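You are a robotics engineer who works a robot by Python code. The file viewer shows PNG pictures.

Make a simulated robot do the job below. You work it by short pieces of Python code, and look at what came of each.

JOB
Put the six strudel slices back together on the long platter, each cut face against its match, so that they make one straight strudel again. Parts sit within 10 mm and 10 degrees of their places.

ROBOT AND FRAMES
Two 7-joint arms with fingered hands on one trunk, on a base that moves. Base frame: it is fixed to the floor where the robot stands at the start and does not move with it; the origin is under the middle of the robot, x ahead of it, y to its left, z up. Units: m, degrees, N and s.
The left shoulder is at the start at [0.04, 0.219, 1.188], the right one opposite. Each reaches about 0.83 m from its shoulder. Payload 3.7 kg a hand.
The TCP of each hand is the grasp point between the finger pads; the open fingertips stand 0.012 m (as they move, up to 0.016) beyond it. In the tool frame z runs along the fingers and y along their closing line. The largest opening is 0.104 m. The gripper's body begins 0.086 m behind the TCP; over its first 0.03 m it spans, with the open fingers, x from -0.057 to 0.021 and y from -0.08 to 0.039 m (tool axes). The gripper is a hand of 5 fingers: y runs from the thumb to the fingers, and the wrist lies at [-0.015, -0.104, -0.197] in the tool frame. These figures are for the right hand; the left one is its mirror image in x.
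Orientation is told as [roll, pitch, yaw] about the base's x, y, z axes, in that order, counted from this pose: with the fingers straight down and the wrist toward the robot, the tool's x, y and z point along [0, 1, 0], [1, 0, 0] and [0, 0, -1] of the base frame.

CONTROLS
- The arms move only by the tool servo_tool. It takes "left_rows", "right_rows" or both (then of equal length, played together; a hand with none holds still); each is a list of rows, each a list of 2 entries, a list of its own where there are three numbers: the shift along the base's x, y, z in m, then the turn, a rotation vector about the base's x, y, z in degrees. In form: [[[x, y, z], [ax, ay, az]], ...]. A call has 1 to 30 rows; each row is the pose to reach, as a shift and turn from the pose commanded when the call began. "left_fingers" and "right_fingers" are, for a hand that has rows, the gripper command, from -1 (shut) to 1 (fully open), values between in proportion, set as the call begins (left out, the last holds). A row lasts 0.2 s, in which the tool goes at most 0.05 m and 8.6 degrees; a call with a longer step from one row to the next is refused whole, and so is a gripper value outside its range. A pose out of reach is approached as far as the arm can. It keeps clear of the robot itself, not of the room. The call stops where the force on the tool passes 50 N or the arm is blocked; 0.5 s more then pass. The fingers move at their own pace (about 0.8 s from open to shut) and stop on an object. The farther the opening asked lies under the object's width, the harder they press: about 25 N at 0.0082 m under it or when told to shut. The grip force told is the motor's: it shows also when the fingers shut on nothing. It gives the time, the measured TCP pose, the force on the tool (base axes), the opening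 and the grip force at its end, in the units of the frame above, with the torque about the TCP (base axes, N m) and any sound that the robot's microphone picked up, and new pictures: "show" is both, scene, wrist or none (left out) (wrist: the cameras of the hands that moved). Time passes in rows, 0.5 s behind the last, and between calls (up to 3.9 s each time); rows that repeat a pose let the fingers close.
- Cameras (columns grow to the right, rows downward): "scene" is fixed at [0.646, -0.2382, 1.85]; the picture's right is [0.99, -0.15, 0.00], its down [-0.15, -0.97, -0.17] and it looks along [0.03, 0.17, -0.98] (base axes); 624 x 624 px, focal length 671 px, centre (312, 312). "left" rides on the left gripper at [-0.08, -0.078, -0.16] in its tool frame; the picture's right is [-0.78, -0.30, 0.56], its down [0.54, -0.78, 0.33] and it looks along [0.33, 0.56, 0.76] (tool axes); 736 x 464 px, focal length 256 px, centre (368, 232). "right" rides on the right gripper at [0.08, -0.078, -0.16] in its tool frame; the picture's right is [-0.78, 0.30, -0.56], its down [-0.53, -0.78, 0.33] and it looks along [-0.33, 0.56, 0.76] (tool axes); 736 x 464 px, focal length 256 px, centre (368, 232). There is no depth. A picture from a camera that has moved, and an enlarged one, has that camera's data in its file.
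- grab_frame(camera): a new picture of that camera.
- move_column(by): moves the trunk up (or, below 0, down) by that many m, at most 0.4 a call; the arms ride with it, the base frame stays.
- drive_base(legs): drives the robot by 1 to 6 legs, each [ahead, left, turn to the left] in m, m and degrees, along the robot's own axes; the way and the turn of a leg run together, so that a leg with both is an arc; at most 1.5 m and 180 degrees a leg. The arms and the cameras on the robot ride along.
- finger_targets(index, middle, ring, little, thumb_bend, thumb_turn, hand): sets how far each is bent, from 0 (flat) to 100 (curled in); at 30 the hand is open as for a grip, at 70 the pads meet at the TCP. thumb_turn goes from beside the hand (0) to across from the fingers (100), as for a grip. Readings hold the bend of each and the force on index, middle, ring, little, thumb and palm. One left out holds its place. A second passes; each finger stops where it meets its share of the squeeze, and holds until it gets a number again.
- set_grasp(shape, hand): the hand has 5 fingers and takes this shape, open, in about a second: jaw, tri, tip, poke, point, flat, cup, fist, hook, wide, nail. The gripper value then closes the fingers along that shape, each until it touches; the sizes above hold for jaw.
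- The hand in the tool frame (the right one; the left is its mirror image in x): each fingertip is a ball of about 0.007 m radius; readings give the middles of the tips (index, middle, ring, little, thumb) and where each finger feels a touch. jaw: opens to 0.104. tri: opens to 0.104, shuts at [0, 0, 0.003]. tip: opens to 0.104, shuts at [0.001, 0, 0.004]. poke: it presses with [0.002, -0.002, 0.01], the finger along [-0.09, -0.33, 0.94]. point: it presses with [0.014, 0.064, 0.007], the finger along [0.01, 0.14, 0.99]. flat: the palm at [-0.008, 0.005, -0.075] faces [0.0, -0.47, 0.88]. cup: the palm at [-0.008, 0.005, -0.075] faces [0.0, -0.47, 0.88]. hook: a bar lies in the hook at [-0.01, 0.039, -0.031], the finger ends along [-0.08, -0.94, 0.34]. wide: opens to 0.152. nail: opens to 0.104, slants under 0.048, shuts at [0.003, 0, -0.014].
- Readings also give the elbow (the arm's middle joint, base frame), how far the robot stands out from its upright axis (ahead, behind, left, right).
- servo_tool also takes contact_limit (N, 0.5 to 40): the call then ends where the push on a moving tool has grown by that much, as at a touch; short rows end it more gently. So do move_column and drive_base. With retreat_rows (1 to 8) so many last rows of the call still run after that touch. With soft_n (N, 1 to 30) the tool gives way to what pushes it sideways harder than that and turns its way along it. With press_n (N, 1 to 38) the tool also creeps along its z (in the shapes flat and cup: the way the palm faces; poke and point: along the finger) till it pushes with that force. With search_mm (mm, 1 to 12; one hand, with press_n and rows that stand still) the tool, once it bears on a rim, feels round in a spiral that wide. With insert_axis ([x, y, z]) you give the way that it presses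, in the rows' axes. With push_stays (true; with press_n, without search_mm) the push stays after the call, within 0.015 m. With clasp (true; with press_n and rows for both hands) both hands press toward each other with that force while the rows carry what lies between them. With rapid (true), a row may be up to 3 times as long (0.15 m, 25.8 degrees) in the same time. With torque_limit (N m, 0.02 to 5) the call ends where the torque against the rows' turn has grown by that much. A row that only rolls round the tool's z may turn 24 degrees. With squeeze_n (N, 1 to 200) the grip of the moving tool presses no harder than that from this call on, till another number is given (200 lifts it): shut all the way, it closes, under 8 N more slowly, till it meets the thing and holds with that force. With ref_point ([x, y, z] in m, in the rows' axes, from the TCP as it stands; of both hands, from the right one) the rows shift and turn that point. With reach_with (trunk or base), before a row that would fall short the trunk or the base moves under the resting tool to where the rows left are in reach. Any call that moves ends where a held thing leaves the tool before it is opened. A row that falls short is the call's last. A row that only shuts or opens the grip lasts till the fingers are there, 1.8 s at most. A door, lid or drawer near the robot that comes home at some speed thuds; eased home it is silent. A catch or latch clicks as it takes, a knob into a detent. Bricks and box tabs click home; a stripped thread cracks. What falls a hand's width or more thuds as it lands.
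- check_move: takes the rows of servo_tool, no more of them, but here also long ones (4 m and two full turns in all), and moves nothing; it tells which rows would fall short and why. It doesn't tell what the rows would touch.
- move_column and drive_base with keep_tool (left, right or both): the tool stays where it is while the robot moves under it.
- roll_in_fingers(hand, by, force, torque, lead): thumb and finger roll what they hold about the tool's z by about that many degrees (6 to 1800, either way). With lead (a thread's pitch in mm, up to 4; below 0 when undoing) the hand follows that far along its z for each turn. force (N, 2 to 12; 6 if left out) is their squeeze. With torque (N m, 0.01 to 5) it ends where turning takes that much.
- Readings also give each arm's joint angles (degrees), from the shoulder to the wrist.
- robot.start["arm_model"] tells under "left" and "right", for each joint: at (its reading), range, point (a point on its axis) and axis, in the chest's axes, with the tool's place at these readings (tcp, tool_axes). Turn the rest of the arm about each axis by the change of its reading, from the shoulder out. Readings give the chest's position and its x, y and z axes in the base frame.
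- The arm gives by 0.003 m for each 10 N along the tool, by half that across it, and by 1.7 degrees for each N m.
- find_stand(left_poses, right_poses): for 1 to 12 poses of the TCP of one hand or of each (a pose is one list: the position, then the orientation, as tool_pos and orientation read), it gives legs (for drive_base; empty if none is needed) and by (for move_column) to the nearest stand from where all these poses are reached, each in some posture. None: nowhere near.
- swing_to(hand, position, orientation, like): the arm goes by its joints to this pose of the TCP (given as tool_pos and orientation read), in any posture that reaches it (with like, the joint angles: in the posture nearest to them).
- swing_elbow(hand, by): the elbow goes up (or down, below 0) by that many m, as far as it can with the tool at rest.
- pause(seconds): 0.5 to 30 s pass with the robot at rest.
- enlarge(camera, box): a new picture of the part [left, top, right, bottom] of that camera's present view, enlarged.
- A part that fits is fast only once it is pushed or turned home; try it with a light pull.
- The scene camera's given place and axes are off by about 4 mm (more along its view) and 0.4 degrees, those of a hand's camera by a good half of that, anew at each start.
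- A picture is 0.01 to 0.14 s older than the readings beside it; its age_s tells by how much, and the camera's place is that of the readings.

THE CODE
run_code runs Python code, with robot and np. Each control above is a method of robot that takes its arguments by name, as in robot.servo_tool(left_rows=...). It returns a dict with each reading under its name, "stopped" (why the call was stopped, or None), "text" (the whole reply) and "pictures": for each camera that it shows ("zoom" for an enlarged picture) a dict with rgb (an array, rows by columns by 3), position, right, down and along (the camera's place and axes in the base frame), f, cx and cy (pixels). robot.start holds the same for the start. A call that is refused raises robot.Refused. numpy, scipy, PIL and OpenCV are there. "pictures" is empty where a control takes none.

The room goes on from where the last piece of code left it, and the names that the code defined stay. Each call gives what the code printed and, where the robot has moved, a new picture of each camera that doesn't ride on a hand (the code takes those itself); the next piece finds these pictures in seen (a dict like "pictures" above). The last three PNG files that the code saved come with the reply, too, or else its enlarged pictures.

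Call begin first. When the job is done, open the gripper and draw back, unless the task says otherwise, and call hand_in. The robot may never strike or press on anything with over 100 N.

Request:
begin()

```text
The code runs in /workdir/runs/start0.
time: 0.0
left_tool_pos: [0.5705, 0.1534, 1.1468]
left_orientation: [0.0, 0.1, 0.2]
left_wrist_force: [-0.2, 0.3, 0.3]
left_wrist_torque: [0.02, 0.0, 0.01]
left_finger_gap: 0.1038
left_gripper_force: 0.0
left_shape: jaw
left_bend: [30.0, 30.0, 30.0, 30.0, 30.0, 97.0]
left_finger forces: [0.1, 0.0, 0.0, 0.1, 0.1, 0.0]
left_fingertips: [[-0.0062, 0.0577, 0.003], [0.0108, 0.0598, 0.004], [0.028, 0.0606, -0.0006], [0.043, 0.0572, -0.0194], [0.0001, -0.0592, 0.0024]]
left_joint angles: [101.7, 36.6, -77.5, 91.8, 69.8, -87.6, 53.5]
left_elbow: [0.3025, 0.3913, 1.2465]
right_tool_pos: [0.4153, -0.2497, 1.1007]
right_orientation: [0.0, 0.1, 0.1]
right_wrist_force: [0.3, -0.1, 0.7]
right_wrist_torque: [0.03, 0.04, 0.02]
right_finger_gap: 0.1035
right_gripper_force: 0.1
right_shape: jaw
right_bend: [30.0, 30.0, 30.0, 30.0, 30.0, 97.0]
right_finger forces: [0.0, 0.0, 0.0, 0.0, 0.1, 0.0]
right_fingertips: [[0.0057, 0.058, 0.0043], [-0.0112, 0.0581, 0.0037], [-0.0289, 0.0586, 0.0001], [-0.0433, 0.0572, -0.0189], [0.0001, -0.0586, 0.0013]]
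right_joint angles: [69.0, 60.5, -38.7, 130.2, -111.2, 103.4, -125.1]
right_elbow: [0.2016, -0.4874, 1.1438]
trunk travel left (down, up): [-0.425, 0.046]
robot x, y, heading: [0.0035, 0.0018, 0.1]
stands out: [0.646, 0.326, 0.464, 0.566]
chest position: [0.0037, -0.001, 1.1877]
chest axes: [[1.0, 0.0, -0.0023], [0.0, 1.0, 0.0006], [0.0023, -0.0006, 1.0]]
at 0 s; pictures: scene
```

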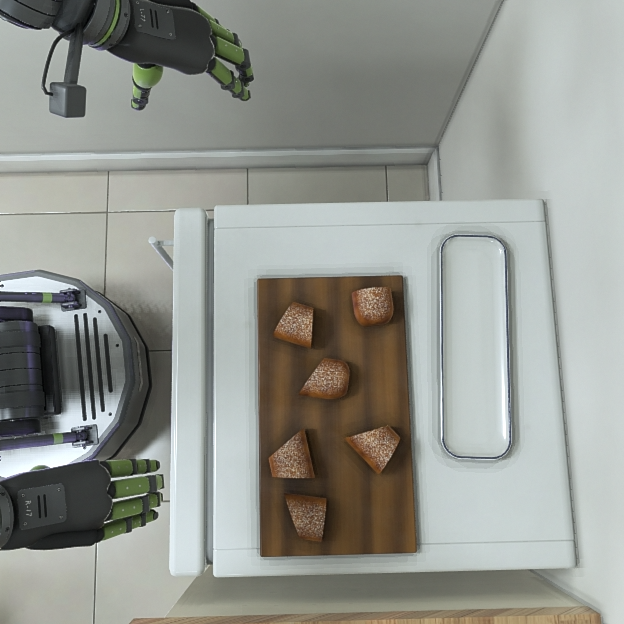

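```python
from PIL import Image
print(robot.start.keys())
p=robot.start['pictures']['scene']
print({k:v for k,v in p.items() if k!='rgb'})
print(robot.start['arm_model'])
z=robot.enlarge(camera='scene',box=[240,260,430,450])
z2=robot.enlarge(camera='scene',box=[240,390,430,580])
print(z['pictures']['zoom']['rgb'].shape, {k:v for k,v in z['pictures']['zoom'].items() if k!='rgb'})
```

```text
dict_keys(['stopped', 'text', 'time', 'left_tool_pos', 'left_orientation', 'left_wrist_force', 'left_wrist_torque', 'left_finger_gap', 'left_gripper_force', 'left_shape', 'left_bend', 'left_finger forces', 'left_fingertips', 'left_joint angles', 'left_elbow', 'right_tool_pos', 'right_orientation', 'right_wrist_force', 'right_wrist_torque', 'right_finger_gap', 'right_gripper_force', 'right_shape', 'right_bend', 'right_finger forces', 'right_fingertips', 'right_joint angles', 'right_elbow', 'trunk travel left (down, up)', 'robot x, y, heading', 'stands out', 'chest position', 'chest axes', 'pictures', 'arm_model'])
{'position': array([ 0.646 , -0.2382,  1.85  ]), 'right': array([ 0.989 , -0.1476,  0.    ]), 'down': array([-0.1454, -0.974 , -0.1738]), 'along': array([ 0.0257,  0.1719, -0.9848]), 'f': 671.2, 'cx': 312.0, 'cy': 312.0, 'age_s': 0.118}
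{'left': {'at': [101.73, 36.55, -77.48, 91.78, 69.79, -87.59, 53.51], 'range': [[-66.0, 170.0], [-23.0, 147.0], [-147.0, 147.0], [2.0, 144.0], [-164.0, 164.0], [-115.0, 115.0], [-172.0, 172.0]], 'point': [[0.0372, 0.1513, 0.0006], [0.0372, 0.2198, 0.0005], [0.112, 0.2765, 0.0162], [0.2971, 0.3931, 0.0595], [0.3599, 0.3294, 0.0936], [0.4594, 0.1696, 0.1587], [0.4927, 0.1696, 0.1149]], 'axis': [[0.0, -1.0, 0.0006], [-0.2056, 0.0006, 0.9786], [-0.7861, -0.5957, -0.1649], [0.3271, -0.1747, -0.9287], [-0.4997, 0.8022, -0.3268], [-0.6397, -0.5962, -0.4852], [-0.6046, 0.0004, 0.7966]], 'slides': [False, False, False, False, False, False, False], 'tcp': [0.5646, 0.1545, -0.0382], 'tool_axes': [[-0.0012, 1.0, -0.0014], [1.0, 0.0012, 0.0034], [0.0034, -0.0014, -1.0]]}, 'right': {'at': [68.96, 60.52, -38.66, 130.17, -111.18, 103.42, -125.05], 'range': [[-66.0, 170.0], [-23.0, 147.0], [-147.0, 147.0], [2.0, 144.0], [-164.0, 164.0], [-115.0, 115.0], [-172.0, 172.0]], 'point': [[0.0372, -0.1499, 0.0008], [0.0372, -0.2184, 0.0008], [0.081, -0.3013, -0.0159], [0.1988, -0.4885, -0.044], [0.2445, -0.4231, 0.0091], [0.3052, -0.2645, 0.113], [0.3384, -0.2645, 0.0692]], 'axis': [[0.0, -1.0, 0.0006], [-0.3569, -0.0005, -0.9341], [0.4597, -0.8706, -0.1751], [-0.412, -0.3838, 0.8264], [0.3047, 0.7968, 0.5219], [-0.6518, 0.5739, -0.4957], [0.6048, -0.0008, -0.7964]], 'slides': [False, False, False, False, False, False, False], 'tcp': [0.4103, -0.2497, -0.0839], 'tool_axes': [[0.0001, 1.0, -0.0009], [1.0, -0.0001, 0.0038], [0.0038, -0.0009, -1.0]]}}
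(624, 624, 3) {'position': array([ 0.646 , -0.2382,  1.85  ]), 'right': array([ 0.989 , -0.1476,  0.    ]), 'down': array([-0.1454, -0.974 , -0.1738]), 'along': array([ 0.0257,  0.1719, -0.9848]), 'f': 2204.4, 'cx': 236.5, 'cy': 170.8, 'age_s': 0.118}
at 0 s; pictures: 002_zoom.png, 003_zoom.png
```

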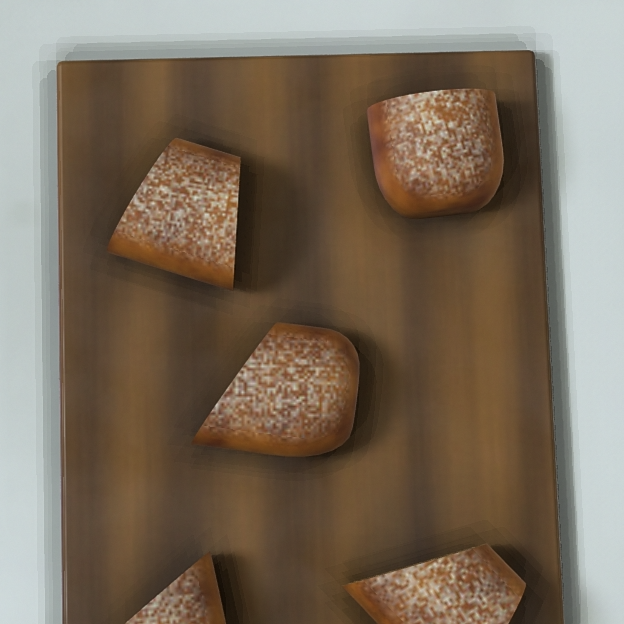

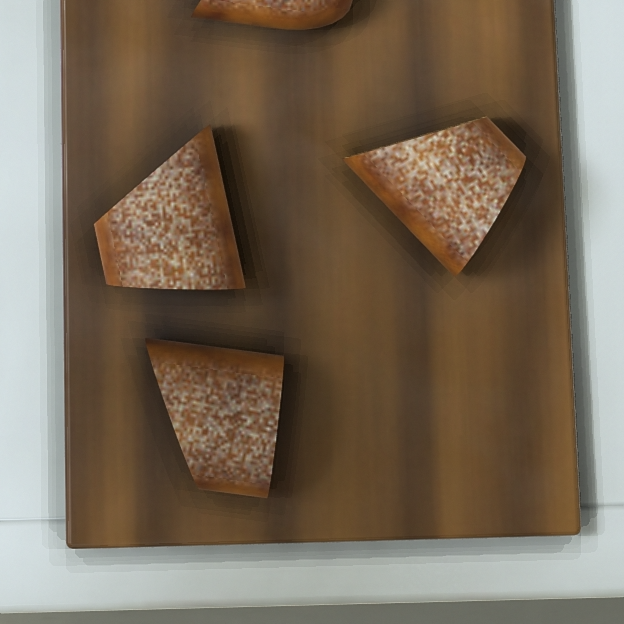

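```python
import cv2, pickle
Z={}
cent={'A':(295,325),'B':(373,306),'C':(326,379),'D':(292,456),'E':(374,448),'F':(306,517)}
for k,(u,v) in cent.items():
    Z[k]=robot.enlarge(camera='scene',box=[u-40,v-40,u+40,v+40])['pictures']['zoom']
print({k:v for k,v in Z['A'].items() if k!='rgb'}, Z['A']['rgb'].shape)
rows=[np.hstack([Z[k]['rgb'] for k in ks]) for ks in ('ABC','DEF')]
Image.fromarray(np.vstack(rows)).save('six.png')
L=robot.grab_frame(camera='left')['pictures']['left']
R=robot.grab_frame(camera='right')['pictures']['right']
Image.fromarray(L['rgb']).save('L.png');Image.fromarray(R['rgb']).save('R.png')
for p in (L,R): print({k:v for k,v in p.items() if k!='rgb'})
```

```text
{'position': array([ 0.646 , -0.2382,  1.85  ]), 'right': array([ 0.989 , -0.1476,  0.    ]), 'down': array([-0.1454, -0.974 , -0.1738]), 'along': array([ 0.0257,  0.1719, -0.9848]), 'f': 5235.4, 'cx': 444.6, 'cy': 210.6, 'age_s': 0.118} (624, 624, 3)
{'position': array([0.4925, 0.0711, 1.3056]), 'right': array([-0.2961, -0.7765, -0.5563]), 'down': array([-0.7775,  0.5342, -0.3318]), 'along': array([ 0.5547,  0.3342, -0.7619]), 'f': 255.9, 'cx': 368.0, 'cy': 232.0, 'age_s': 0.045}
{'position': array([ 0.3386, -0.1693,  1.2602]), 'right': array([ 0.2964, -0.7757,  0.5571]), 'down': array([-0.7772, -0.535 , -0.3313]), 'along': array([ 0.5551, -0.3348, -0.7615]), 'f': 255.9, 'cx': 368.0, 'cy': 232.0, 'age_s': 0.029}
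at 0 s; pictures: six.png, L.png, R.png
```

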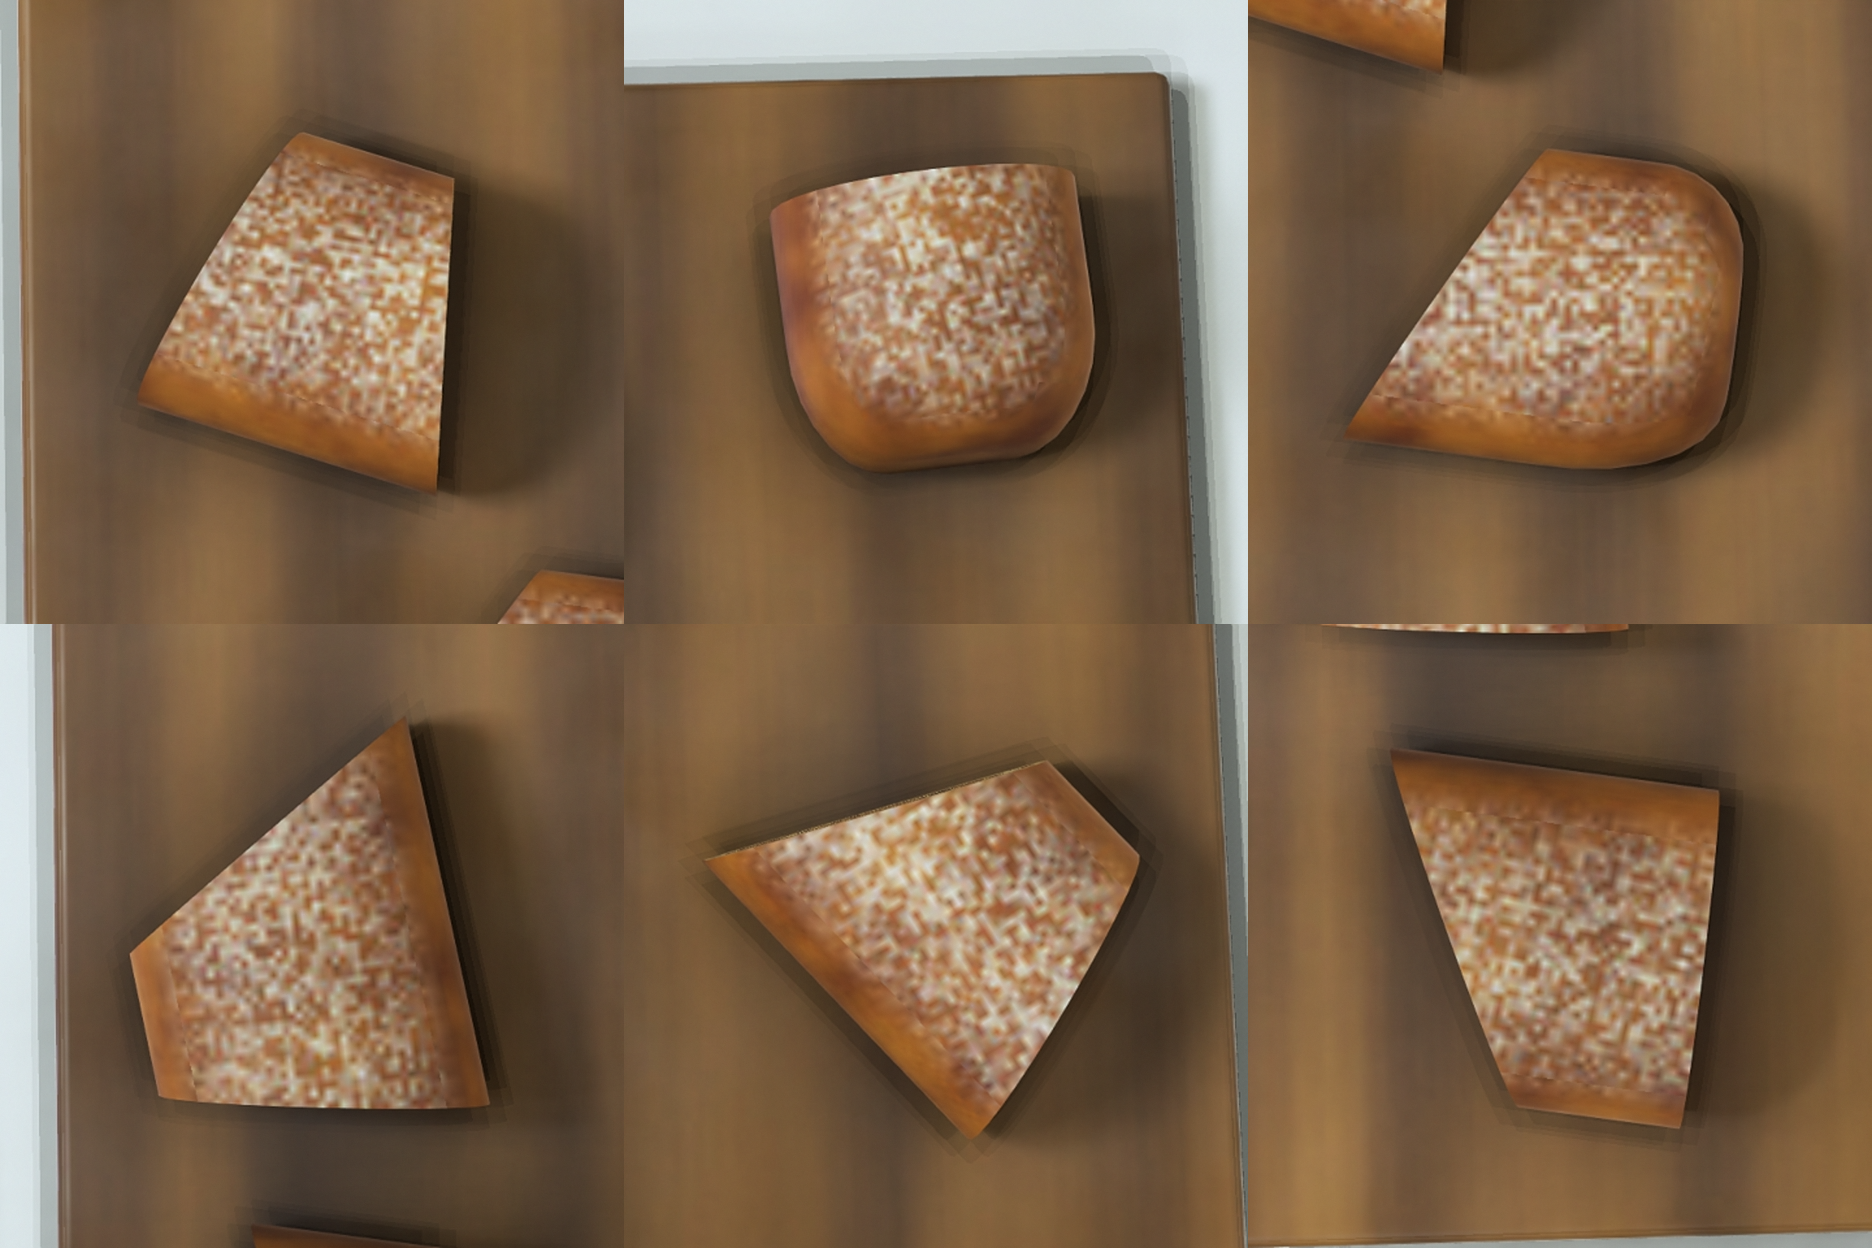

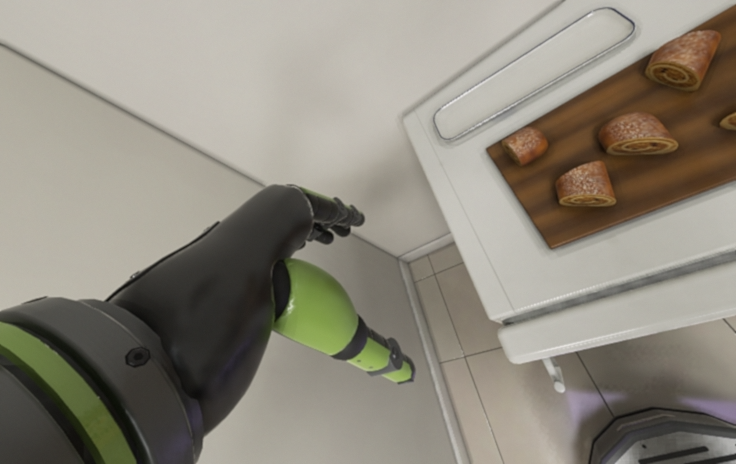

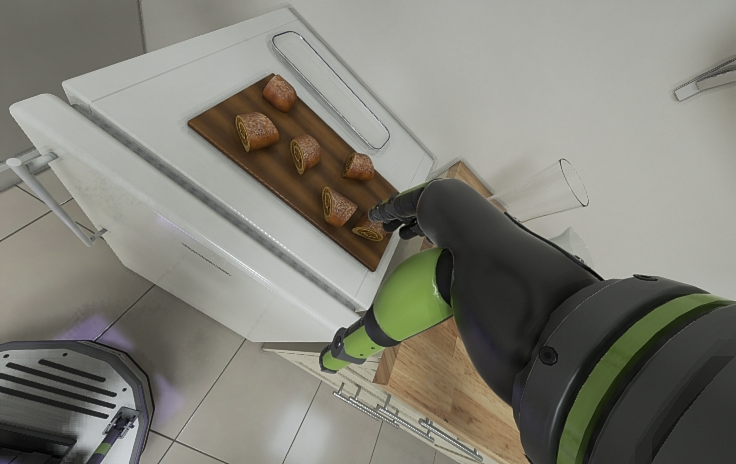

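```python
S=robot.start['pictures']['scene']
def ray(p,u,v):
    d=np.array(p['along'])+np.array(p['right'])*(u-p['cx'])/p['f']+np.array(p['down'])*(v-p['cy'])/p['f']
    return np.array(p['position']),d/np.linalg.norm(d)
def tri(obs):
    A=np.zeros((3,3));b=np.zeros(3);rs=[]
    for p,u,v in obs:
        o,d=ray(p,u,v);M=np.eye(3)-np.outer(d,d);A+=M;b+=M@o;rs.append((o,M))
    x=np.linalg.solve(A,b)
    return x,[round(float(np.linalg.norm(M@(x-o))),4) for o,M in rs]
def onz(p,u,v,z):
    o,d=ray(p,u,v);return o+d*(z-o[2])/d[2]
def proj(p,X):
    d=np.array(X)-p['position'];w=d@np.array(p['along'])
    return np.stack([p['cx']+p['f']*(d@np.array(p['right']))/w,p['cy']+p['f']*(d@np.array(p['down']))/w],-1)
np.set_printoptions(precision=4,suppress=True,linewidth=150)
print(tri([(S,258,278.5),(L,551,249),(R,187,122)]))
print(tri([(S,403,275.5),(L,486,149),(R,273,73)]))
print(tri([(S,260.5,556.5),(R,375,271)]))
print(tri([(S,214,206),(L,500,321),(R,63,82)]))
print(tri([(S,543,200),(L,403,117),(R,289,7)]))
z=robot.enlarge(camera='scene',box=[350,220,600,470])
```

```text
(array([0.6   , 0.    , 0.8682]), [0.0045, 0.0024, 0.0023])
(array([ 0.8156, -0.0259,  0.8666]), [0.0056, 0.002, 0.0038])
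(array([ 0.5536, -0.3917,  0.8693]), [0.0081, 0.0081])
(array([0.5454, 0.1164, 0.8704]), [0.0027, 0.0038, 0.0012])
(array([1.0509, 0.061 , 0.86  ]), [0.0052, 0.0023, 0.003])
at 0 s; pictures: 012_zoom.png
```

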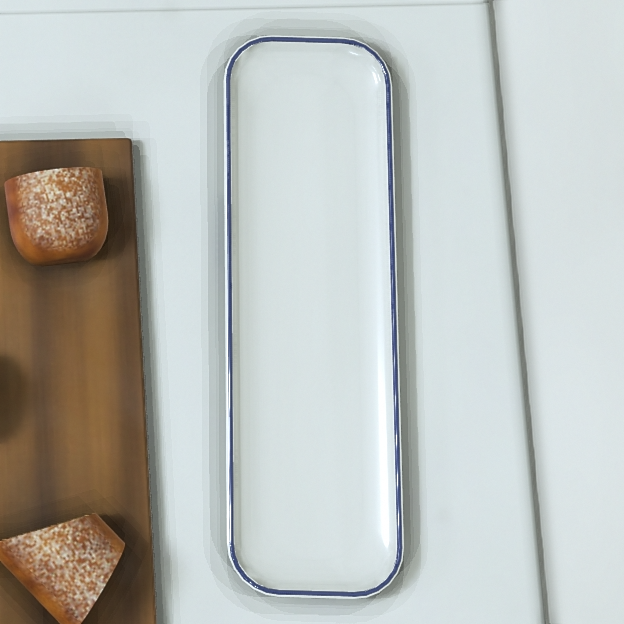

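```python
zb=0.868
off={'A':(0,0),'B':(624,0),'C':(1248,0),'D':(0,624),'E':(624,624),'F':(1248,624)}
cor={'A':[(302,132),(455,178),(437,492),(139,402)],
'B':[(771,210),(1075,172),(1094,330),(790,365)],
'C':[(1547,149),(1680,165),(1590,468),(1345,437)],
'D':[(130,953),(158,1096),(490,1105),(407,716)],
'E':[(1046,761),(1140,857),(974,1140),(705,859)],
'F':[(1515,1106),(1681,1128),(1720,791),(1391,749)]}
W={}
for k,c in cor.items():
    P=np.array([onz(Z[k],u-off[k][0],v-off[k][1],zb+0.008) for u,v in c])[:,:2]
    W[k]=P
    e=np.roll(P,-1,0)-P
    print(k,P.round(4).tolist());print('   len',np.linalg.norm(e,axis=1).round(4),'ang',np.degrees(np.arctan2(e[:,1],e[:,0])).round(1))
Pz=z['pictures']['zoom']
for uv in [(224,90),(228,540),(392,90),(404,540),(310,35),(315,598)]:
    print(uv,onz(Pz,*uv,0.868))
def topdown(p,x0,x1,y0,y1,zz,res=0.001):
    xs=np.arange(x0,x1,res);ys=np.arange(y1,y0,-res)
    X,Y=np.meshgrid(xs,ys);uv=proj(p,np.stack([X,Y,np.full_like(X,zz)],-1)).astype(np.float32)
    return cv2.remap(p['rgb'],uv[...,0]-0.5,uv[...,1]-0.5,cv2.INTER_CUBIC)
Image.fromarray(topdown(S,0.4,1.15,-0.6,0.25,0.87)).save('td.png')
```

```text
A [[0.6469, -0.0492], [0.6743, -0.0623], [0.6621, -0.1209], [0.6093, -0.0958]]
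   len [0.0303 0.0598 0.0585 0.0599] ang [ -25.5 -101.7  154.6   51. ]
B [[0.734, -0.0485], [0.7923, -0.0498], [0.7908, -0.0804], [0.7328, -0.0786]]
   len [0.0583 0.0307 0.0579 0.0301] ang [ -1.2 -92.9 178.2  87.8]
C [[0.6791, -0.1382], [0.7032, -0.1449], [0.6781, -0.1979], [0.6341, -0.1855]]
   len [0.025  0.0586 0.0456 0.0653] ang [ -15.4 -115.4  164.3   46.4]
D [[0.5795, -0.2674], [0.5811, -0.2933], [0.6403, -0.3037], [0.6355, -0.2328]]
   len [0.0259 0.0601 0.071  0.0658] ang [ -86.6  -10.    93.8 -148.3]
E [[0.7547, -0.2474], [0.7689, -0.2671], [0.7305, -0.3123], [0.6901, -0.2557]]
   len [0.0242 0.0593 0.0696 0.0651] ang [ -54.3 -130.3  125.5    7.3]
F [[0.6079, -0.3825], [0.6367, -0.3906], [0.6523, -0.3342], [0.5948, -0.3182]]
   len [0.0298 0.0586 0.0597 0.0657] ang [-15.7  74.5 164.5 -78.4]
(224, 90) [ 0.8747 -0.0105  0.868 ]
(228, 540) [ 0.8288 -0.2739  0.868 ]
(392, 90) [ 0.9751 -0.0255  0.868 ]
(404, 540) [ 0.9291 -0.2889  0.868 ]
(310, 35) [0.9326 0.0157 0.868 ]
(315, 598) [ 0.8722 -0.3134  0.868 ]
at 0 s; pictures: td.png
```

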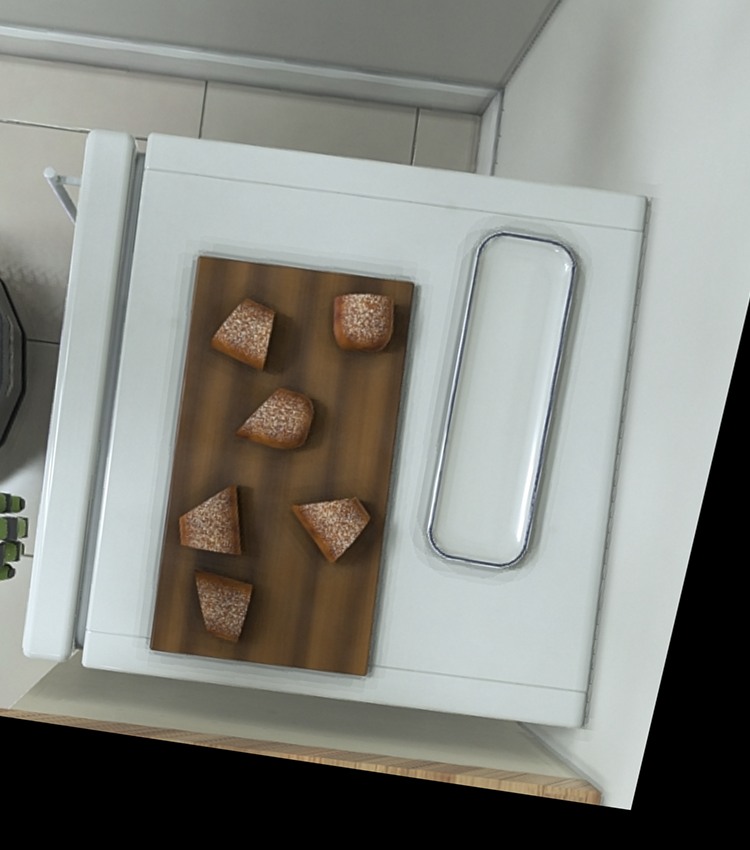

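```python
import inspect
place=[[0.88,-0.275,0.885,0,0,-10],[0.925,-0.025,0.885,0,0,-10],[0.88,-0.275,0.96,0,0,-10],[0.925,-0.025,0.96,0,0,-10]]
def fs(**k):
    try:
        r=robot.find_stand(**k);return r['text']
    except Exception as e: return 'ERR '+str(e)
print('R place',fs(right_poses=place))
print('L place',fs(left_poses=place))
for n,(x,y,yaw) in dict(B=(0.762,-0.075,-2.5),F=(0.623,-0.356,74.4),E=(0.736,-0.27,35.6),A=(0.648,-0.082,64.5),C=(0.675,-0.168,74.5),D=(0.61,-0.274,3.6),A2=(0.648,-0.082,-115.5),C2=(0.675,-0.168,-105.5),F2=(0.623,-0.356,-105.6)).items():
    print(n,'R',fs(right_poses=[[x,y,0.89,0,0,yaw]]),'| L',fs(left_poses=[[x,y,0.89,0,0,yaw]]))
```

```text
R place legs: [[0.15, 0.0, 0.0], [0.0, 0.0, 60.0]]
by: 0.0
L place legs: [[0.15, -0.075, 0.0], [0.0, 0.0, -60.0]]
by: 0.0
B R legs: [[0.15, 0.075, 0.0]]
by: 0.0 | L legs: [[0.15, -0.15, 0.0]]
by: -0.1
F R legs: [[0.15, -0.075, 0.0]]
by: 0.0 | L legs: [[0.15, -0.3, 0.0], [0.0, 0.0, -15.0]]
by: -0.1
E R legs: [[0.15, -0.075, 0.0]]
by: 0.0 | L legs: [[0.15, -0.3, 0.0], [0.0, 0.0, -15.0]]
by: 0.0
A R legs: [[0.15, 0.0, 0.0]]
by: 0.0 | L legs: [[0.15, -0.15, 0.0]]
by: 0.0
C R legs: [[0.15, 0.0, 0.0]]
by: 0.0 | L legs: [[0.15, -0.3, 0.0]]
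by: 0.0
D R legs: []
by: 0.0 | L legs: [[0.15, -0.15, 0.0]]
by: 0.0
A2 R legs: [[0.15, 0.075, 0.0], [0.0, 0.0, 15.0]]
by: 0.0 | L legs: [[0.15, -0.075, 0.0], [0.0, 0.0, -15.0]]
by: 0.0
C2 R legs: [[0.15, 0.0, 0.0], [0.0, 0.0, 15.0]]
by: 0.0 | L legs: [[0.15, -0.15, 0.0], [0.0, 0.0, -15.0]]
by: -0.1
F2 R legs: [[0.15, 0.0, 0.0]]
by: 0.0 | L legs: [[0.15, -0.225, 0.0], [0.0, 0.0, -15.0]]
by: 0.0
at 0 s; pictures: scene
```

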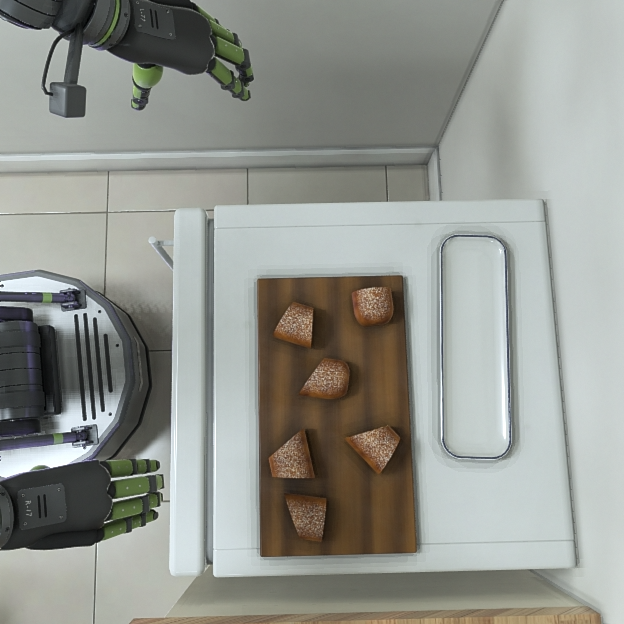

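```python
from scipy.spatial.transform import Rotation as Rot
from scipy.optimize import least_squares
AM=robot.start['arm_model']
R0=np.array([[0,1,0],[1,0,0],[0,0,-1.]]).T
def Rori(o): return Rot.from_euler('xyz',o,degrees=True).as_matrix()@R0
def fk(h,q):
    m=AM[h];Rm=np.eye(3);t=np.zeros(3);pts=[]
    for i in range(7):
        a=np.array(m['axis'][i]);a/=np.linalg.norm(a);p=np.array(m['point'][i])
        pts.append(Rm@p+t)
        Ri=Rot.from_rotvec(a*np.radians(q[i]-m['at'][i])).as_matrix()
        t=Rm@(p-Ri@p)+t;Rm=Rm@Ri
    return Rm@np.array(m['tcp'])+t,Rm@np.array(m['tool_axes']).T,np.array(pts)
def ik(h,pos,Rt,stand,q0,mar=4):
    x,y,hd,zc=stand;Rc=Rot.from_euler('z',hd,degrees=True).as_matrix()
    pl=Rc.T@(np.array(pos)-[x,y,zc]);Rl=Rc.T@Rt
    rg=np.array(AM[h]['range'])
    def f(q):
        p,Rq,_=fk(h,q);return np.r_[(p-pl)*1000,np.degrees(Rot.from_matrix(Rq@Rl.T).as_rotvec())*3,(q-q0)*0.002]
    s=least_squares(f,np.clip(q0,rg[:,0]+mar+.1,rg[:,1]-mar-.1),bounds=(rg[:,0]+mar,rg[:,1]-mar),max_nfev=60)
    return s.x,np.linalg.norm(s.fun[:6]),fk(h,s.x)[2]@Rc.T+[x,y,zc]
q0=np.array(AM['right']['at'])
for stand in [(0.13,-0.03,35,1.188),(0.13,0.0,45,1.188)]:
    print(stand)
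    for pos in ([0.88,-0.275,0.885],[0.925,-0.025,0.885]):
        q,e,pts=ik('right',pos,Rori([0,0,-10]),stand,q0);print(' place',q.round(0),round(e,1),pts[3])
    for pos in ([0.65,-0.1,0.89],[0.62,-0.33,0.89]):
        for seq in (range(0,150,30),range(-20,-140,-20)):
            q=q0.copy()
            for yaw in seq:
                q,e,pts=ik('right',pos,Rori([0,0,yaw]),stand,q);print('  ',pos,yaw,q.round(0),round(e,1),pts[3])
print('wall',onz(S,0,168,0),onz(S,428,163,0))
print('handle',tri([(S,152,240),(L,560,388),(R,12,162)]))
print('door',onz(S,174,212,0.86),onz(S,171,572,0.86))
for zz in (0.1,0.2,0.3): print(zz,onz(S,150,370,zz),onz(S,35,270,zz),onz(S,128,315,zz))
z=robot.enlarge(camera='scene',box=[0,250,240,490])
```

```text
(0.13, -0.03, 35, 1.188)
 place [  42.   77.  -50.   75. -126.   54. -128.] 0.0 [ 0.5158 -0.4     1.1341]
 place [  65.   39.  -57.   50. -146.   68. -123.] 0.0 [ 0.5878 -0.2015  1.0908]
   [0.65, -0.1, 0.89] 0 [  37.   77.  -56.  131. -147.   83.  -88.] 0.0 [ 0.5111 -0.4035  1.1282]
   [0.65, -0.1, 0.89] 30 [  36.   88.  -58.  129. -139.   52. -116.] 0.0 [ 0.4867 -0.4335  1.1746]
   [0.65, -0.1, 0.89] 60 [ -10.   95.  -15.  120. -106.   29. -168.] 0.0 [ 0.4861 -0.4334  1.2102]
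   [0.65, -0.1, 0.89] 90 [ -42.  139.  -17.  108. -134.  -30. -139.] 0.0 [ 0.5488 -0.2646  1.35  ]
   [0.65, -0.1, 0.89] 120 [ -50.  143.  -13.   95. -154.  -49. -141.] 0.0 [ 0.5649 -0.2294  1.3351]
   [0.65, -0.1, 0.89] -20 [  39.   68.  -54.  129. -147.  102.  -74.] 0.0 [ 0.5269 -0.3711  1.0927]
   [0.65, -0.1, 0.89] -40 [  58.   64.  -74.  123. -137.  111.  -52.] 0.0 [ 0.5557 -0.3368  1.1118]
   [0.65, -0.1, 0.89] -60 [  79.   60.  -96.  116. -119.  111.  -29.] 0.0 [ 0.5796 -0.3033  1.1522]
   [0.65, -0.1, 0.89] -80 [  85.   55. -103.  107. -106.  111.  -12.] 0.0 [ 0.5889 -0.2808  1.1671]
   [0.65, -0.1, 0.89] -100 [  86.   53. -103.   99.  -94.  111.    2.] 0.0 [ 0.5923 -0.2696  1.1697]
   [0.65, -0.1, 0.89] -120 [  84.   53. -101.   91.  -85.  111.   14.] 0.0 [ 0.5925 -0.2679  1.1655]
   [0.62, -0.33, 0.89] 0 [  65.  123. -102.  130. -145.   36. -105.] 0.0 [ 0.325  -0.4969  1.2507]
   [0.62, -0.33, 0.89] 30 [  34.  123.  -87.  120. -152.   -1. -112.] 0.0 [ 0.3726 -0.4636  1.3205]
   [0.62, -0.33, 0.89] 60 [  14.  121.  -76.  107. -160.  -28. -123.] 0.0 [ 0.4212 -0.4361  1.3335]
   [0.62, -0.33, 0.89] 90 [ -13.  122.  -58.   96. -160.  -51. -142.] 0.0 [ 0.4824 -0.3907  1.3342]
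   [0.62, -0.33, 0.89] 120 [ -38.  128.  -45.   87. -160.  -66. -163.] 0.0 [ 0.5365 -0.3273  1.3254]
   [0.62, -0.33, 0.89] -20 [  65.  118. -100.  133. -148.   56.  -83.] 0.0 [ 0.3505 -0.4942  1.242 ]
   [0.62, -0.33, 0.89] -40 [  68.  112.  -99.  133. -143.   74.  -66.] 0.0 [ 0.383  -0.4882  1.2238]
   [0.62, -0.33, 0.89] -60 [  70.  105.  -97.  130. -134.   89.  -50.] 0.0 [ 0.4169 -0.4766  1.2075]
   [0.62, -0.33, 0.89] -80 [  72.   99.  -96.  124. -123.   99.  -35.] 0.0 [ 0.445  -0.4626  1.1956]
   [0.62, -0.33, 0.89] -100 [  74.   94.  -95.  117. -112.  105.  -20.] 0.0 [ 0.465  -0.4501  1.1883]
   [0.62, -0.33, 0.89] -120 [  74.   91.  -94.  108. -100.  108.   -7.] 0.0 [ 0.4775 -0.4411  1.1843]
(0.13, 0.0, 45, 1.188)
 place [  46.   98.  -74.   79. -113.   37. -123.] 0.0 [ 0.5257 -0.3615  1.2092]
 place [  53.   61.  -51.   67. -140.   69. -118.] 0.0 [ 0.6018 -0.2177  1.0974]
   [0.65, -0.1, 0.89] 0 [  49.  102.  -80.  138. -149.   67.  -76.] 0.0 [ 0.5103 -0.3734  1.2218]
   [0.65, -0.1, 0.89] 30 [  38.  111.  -76.  134. -151.   34.  -99.] 0.0 [ 0.4857 -0.3814  1.2683]
   [0.65, -0.1, 0.89] 60 [  10.  118.  -59.  124. -160.    0. -108.] 0.0 [ 0.5059 -0.3418  1.3206]
   [0.65, -0.1, 0.89] 90 [ -13.  122.  -44.  112. -160.  -27. -126.] 0.0 [ 0.5398 -0.29    1.3386]
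   [0.65, -0.1, 0.89] 120 [ -34.  130.  -33.  101. -160.  -49. -145.] 0.0 [ 0.5744 -0.2171  1.3426]
   [0.65, -0.1, 0.89] -20 [  43.   94.  -71.  137. -143.   86.  -61.] 0.0 [ 0.5375 -0.3509  1.1958]
   [0.65, -0.1, 0.89] -40 [  46.   86.  -68.  133. -134.  102.  -46.] 0.0 [ 0.5577 -0.327   1.1662]
   [0.65, -0.1, 0.89] -60 [  54.   80.  -73.  126. -124.  111.  -30.] 0.0 [ 0.5734 -0.3033  1.1513]
   [0.65, -0.1, 0.89] -80 [  78.   77.  -98.  118. -109.  111.  -12.] 0.0 [ 0.589  -0.2805  1.1682]
   [0.65, -0.1, 0.89] -100 [  82.   75. -100.  110.  -97.  111.    2.] 0.0 [ 0.5948 -0.2698  1.1708]
   [0.65, -0.1, 0.89] -120 [ 81.  74. -98. 103. -87. 110.  15.] 0.0 [ 0.5957 -0.2677  1.17  ]
   [0.62, -0.33, 0.89] 0 [  64.  140. -111.  126. -144.   22. -109.] 0.0 [ 0.3147 -0.4318  1.2827]
   [0.62, -0.33, 0.89] 30 [  47.  135. -109.  114. -156.  -11. -114.] 0.0 [ 0.3692 -0.4081  1.3276]
   [0.62, -0.33, 0.89] 60 [  33.  127. -104.  102. -160.  -37. -129.] 0.0 [ 0.4262 -0.3867  1.3334]
   [0.62, -0.33, 0.89] 90 [  10.  120.  -91.   91. -160.  -58. -148.] 0.0 [ 0.4939 -0.3467  1.3293]
   [0.62, -0.33, 0.89] 120 [ -23.  120.  -71.   83. -160.  -71. -168.] 7.1 [ 0.5548 -0.287   1.3163]
   [0.62, -0.33, 0.89] -20 [  62.  137. -109.  131. -152.   41.  -82.] 0.0 [ 0.3366 -0.4303  1.2842]
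   [0.62, -0.33, 0.89] -40 [  65.  132. -107.  133. -146.   60.  -67.] 0.0 [ 0.3593 -0.4328  1.2655]
   [0.62, -0.33, 0.89] -60 [  68.  125. -104.  131. -137.   77.  -53.] 0.0 [ 0.3902 -0.4305  1.2466]
   [0.62, -0.33, 0.89] -80 [  71.  119. -102.  126. -126.   89.  -40.] 0.0 [ 0.4194 -0.4241  1.2295]
   [0.62, -0.33, 0.89] -100 [  74.  115. -101.  119. -114.   97.  -26.] 0.0 [ 0.4423 -0.4163  1.2162]
   [0.62, -0.33, 0.89] -120 [  77.  111. -101.  111. -103.  102.  -13.] 0.0 [ 0.4582 -0.4092  1.2072]
wall [-0.1405  0.6394  0.    ] [1.0935 0.4708 0.    ]
handle (array([0.4429, 0.0946, 0.8302]), [0.0044, 0.0033, 0.0015])
door [0.485  0.1204 0.86  ] [ 0.4217 -0.4023  0.86  ]
0.1 [ 0.2512 -0.0223  0.1   ] [-0.0249  0.2896  0.1   ] [0.2091 0.1311 0.1   ]
0.2 [ 0.2737 -0.0346  0.2   ] [0.0135 0.2595 0.2   ] [0.234 0.11  0.2  ]
0.3 [ 0.2963 -0.047   0.3   ] [0.0518 0.2293 0.3   ] [0.259  0.0889 0.3   ]
at 0 s; pictures: 034_zoom.png
```

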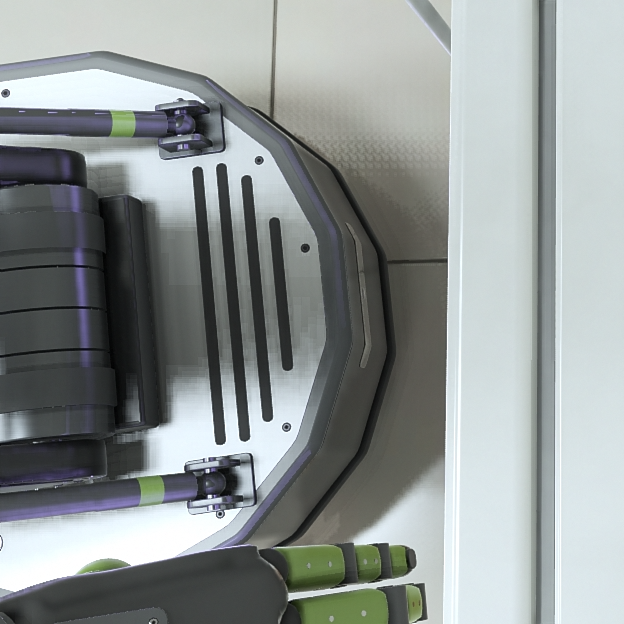

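```python
ST={'r':robot.start}
def upd(r):
    ST['r']=r;return r
def pose(h='right'):
    r=ST['r'];return np.array(r[h+'_tool_pos']),Rori(r[h+'_orientation'])
def rep(r,h='right'):
    print('t',r['time'],'stop',r['stopped'],'pos',r[h+'_tool_pos'],'ori',r[h+'_orientation'],'F',r[h+'_wrist_force'],'gap',r[h+'_finger_gap'],'gf',r[h+'_gripper_force'],'ff',r[h+'_finger forces'],'q',r[h+'_joint angles'],'elb',r[h+'_elbow'])
def mkrows(d,rv,step=0.03,ast=6,hold=0):
    n=max(1,int(np.ceil(max(np.linalg.norm(d)/step,np.linalg.norm(rv)/ast))))
    rows=[[(np.array(d)*(i+1)/n).tolist(),(np.array(rv)*(i+1)/n).tolist()] for i in range(n)]
    return rows+[rows[-1]]*hold
r=upd(robot.servo_tool(left_rows=mkrows([-0.12,-0.05,0],[0,0,0])));rep(r,'left');print(r['stands out'])
r=upd(robot.swing_elbow(hand='left',by=-0.12));rep(r,'left');print(r['stands out'])
```

```text
t 2.2 stop None pos [0.4484, 0.1042, 1.1488] ori [0.0, 0.1, 0.2] F [-0.1, -0.5, -0.1] gap 0.104 gf 0.1 ff [0.1, 0.0, 0.1, 0.0, 0.0, 0.0] q [104.4, 37.3, -74.4, 116.7, 74.6, -99.2, 75.7] elb [0.2918, 0.3952, 1.2593]
[0.525, 0.325, 0.464, 0.566]
t 3.4 stop None pos [0.4485, 0.1042, 1.1488] ori [0.0, 0.1, 0.2] F [0.3, -1.0, 0.7] gap 0.104 gf 0.1 ff [0.0, 0.0, 0.1, 0.1, 0.0, 0.1] q [87.4, 30.2, -53.3, 116.6, 63.5, -115.3, 69.3] elb [0.3192, 0.3643, 1.1865]
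[0.525, 0.327, 0.438, 0.566]
at 3 s; pictures: scene
```

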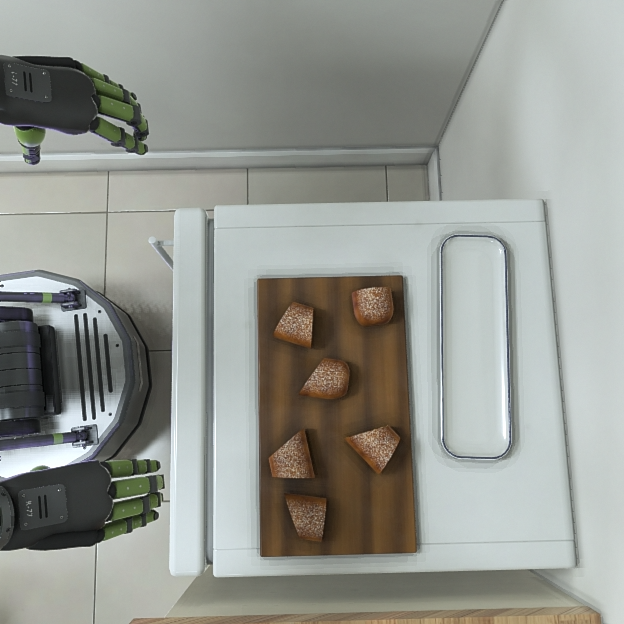

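```python
def zoom(box,cam='scene'): return robot.enlarge(camera=cam,box=[int(b) for b in box])['pictures']['zoom']
PZ=[zoom([420,225,540,345]),zoom([420,345,540,465])]
r=upd(robot.drive_base(legs=[[0.13,-0.03,0],[0,0,35]]));print(r['text'])
R=robot.grab_frame(camera='right')['pictures']['right']
L=robot.grab_frame(camera='left')['pictures']['left']
Image.fromarray(np.vstack([L['rgb'],R['rgb']])).save('LR.png')
```

```text
time: 6.6
left_tool_pos: [0.4404, 0.311, 1.1493]
left_orientation: [0.0, 0.2, 34.8]
left_wrist_force: [1.0, -0.4, 0.0]
left_wrist_torque: [0.0, 0.01, 0.0]
left_finger_gap: 0.104
left_gripper_force: 0.0
left_shape: jaw
left_bend: [30.0, 30.0, 30.0, 30.0, 30.0, 97.0]
left_finger forces: [0.1, 0.1, 0.0, 0.0, 0.0, 0.0]
left_fingertips: [[-0.0062, 0.0577, 0.003], [0.0108, 0.0598, 0.004], [0.028, 0.0606, -0.0006], [0.043, 0.0572, -0.0194], [0.0001, -0.0592, 0.0024]]
left_joint angles: [87.4, 30.2, -53.4, 116.5, 63.6, -115.2, 69.3]
left_elbow: [0.1842, 0.4508, 1.1855]
right_tool_pos: [0.6157, 0.0015, 1.1012]
right_orientation: [0.1, 0.1, 34.8]
right_wrist_force: [0.2, -0.5, 0.0]
right_wrist_torque: [-0.01, 0.02, -0.01]
right_finger_gap: 0.1039
right_gripper_force: 0.1
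right_shape: jaw
right_bend: [30.0, 30.0, 30.0, 30.0, 30.0, 97.0]
right_finger forces: [0.0, 0.0, 0.0, 0.0, 0.0, 0.1]
right_fingertips: [[0.0057, 0.058, 0.0043], [-0.0112, 0.0581, 0.0037], [-0.0289, 0.0586, 0.0001], [-0.0433, 0.0572, -0.0189], [0.0001, -0.0586, 0.0013]]
right_joint angles: [68.9, 60.2, -38.4, 129.9, -111.2, 103.7, -125.2]
right_elbow: [0.5746, -0.316, 1.1428]
trunk travel left (down, up): [-0.424, 0.048]
robot x, y, heading: [0.1318, -0.0293, 34.8]
stands out: [0.525, 0.327, 0.438, 0.566]
chest position: [0.1331, -0.0297, 1.1873]
chest axes: [[0.8213, 0.5706, -0.0021], [-0.5706, 0.8213, 0.0011], [0.0023, 0.0003, 1.0]]
at 7 s; pictures: scene, LR.png
```

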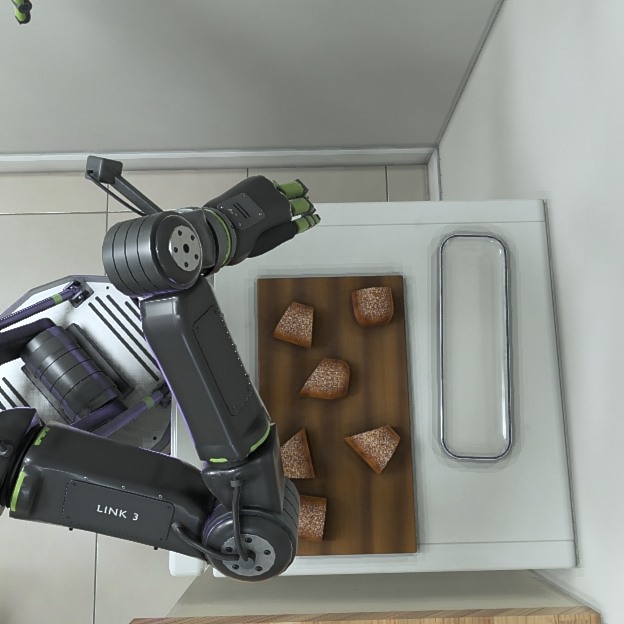

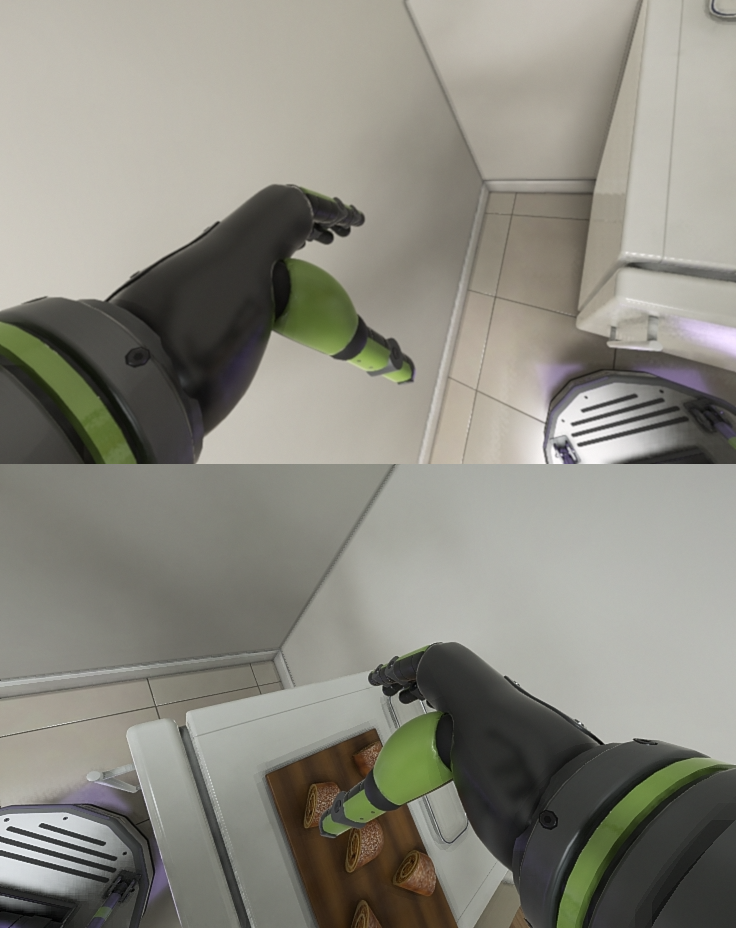

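```python
def goto(pos,ori,h='right',step=0.03,ast=6,hold=0,quiet=False,**kw):
    p,Rm=pose(h);d=np.array(pos,float)-p
    Rt=Rori(ori) if np.ndim(ori)==1 else ori
    rv=np.degrees(Rot.from_matrix(Rt@Rm.T).as_rotvec())
    rows=mkrows(d,rv,step,ast,hold)
    if len(rows)>30: raise Exception('too long')
    r=upd(robot.servo_tool(**{h+'_rows':rows},**kw))
    if not quiet: rep(r,h)
    return r
def chk(pos,ori,h='right'):
    p,Rm=pose(h);d=np.array(pos,float)-p
    rv=np.degrees(Rot.from_matrix(Rori(ori)@Rm.T).as_rotvec())
    return robot.check_move(**{h+'_rows':mkrows(d,rv,0.04,8)})['text']
def cam(c='right'): return robot.grab_frame(camera=c)['pictures'][c]
print(chk([0.62,-0.12,1.0],[0,0,-10]))
r=goto([0.62,-0.12,1.0],[0,0,-10])
r=upd(robot.set_grasp(shape='tri',hand='right'));print(r['right_fingertips'],r['right_bend'],r['right_finger_gap'])
R1=cam();Image.fromarray(R1['rgb']).save('R.png')
```

```text
every row is in reach
right fingertips at the last pose, as now bent (base frame): [[0.676, -0.125, 0.998], [0.674, -0.142, 0.997], [0.672, -0.158, 1.001], [0.667, -0.173, 1.02], [0.56, -0.11, 0.999]]
t 9.4 stop None pos [0.6194, -0.1182, 1.001] ori [-0.1, -0.2, -10.1] F [0.3, -0.9, 0.0] gap 0.1039 gf 0.1 ff [0.0, 0.0, 0.0, 0.1, 0.0, 0.0] q [51.6, 80.0, -47.0, 142.7, -127.1, 105.6, -82.8] elb [0.5156, -0.4064, 1.1581]
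[[0.0082, 0.0578, 0.0029], [-0.0092, 0.0584, 0.0042], [-0.0244, -0.008, -0.0521], [-0.0364, -0.0087, -0.0563], [0.0001, -0.0586, 0.0013]] [31.0, 30.0, 93.0, 92.0, 30.0, 97.0] 0.102
at 10 s; pictures: scene, R.png
```

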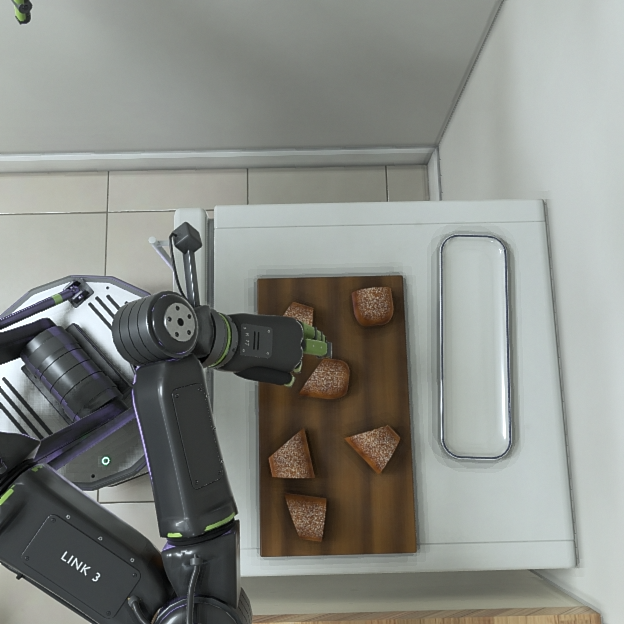

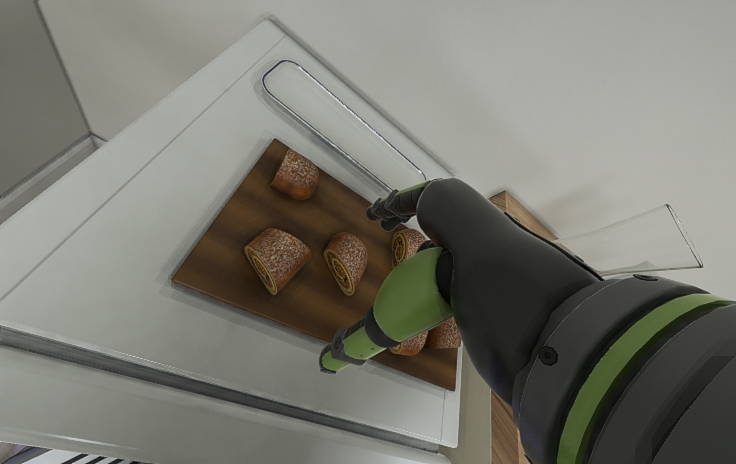

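```python
H1=zoom([230,195,380,310],'right');Image.fromarray(H1['rgb']).save('h1.png');print(H1['rgb'].shape)
H2=zoom([240,40,420,220],'right');Image.fromarray(H2['rgb']).save('h2.png')
R0p=None
S1=zoom([270,300,370,400]);Image.fromarray(S1['rgb']).save('s1.png')
```

```text
(464, 736, 3)
at 10 s; pictures: h1.png, h2.png, s1.png
```

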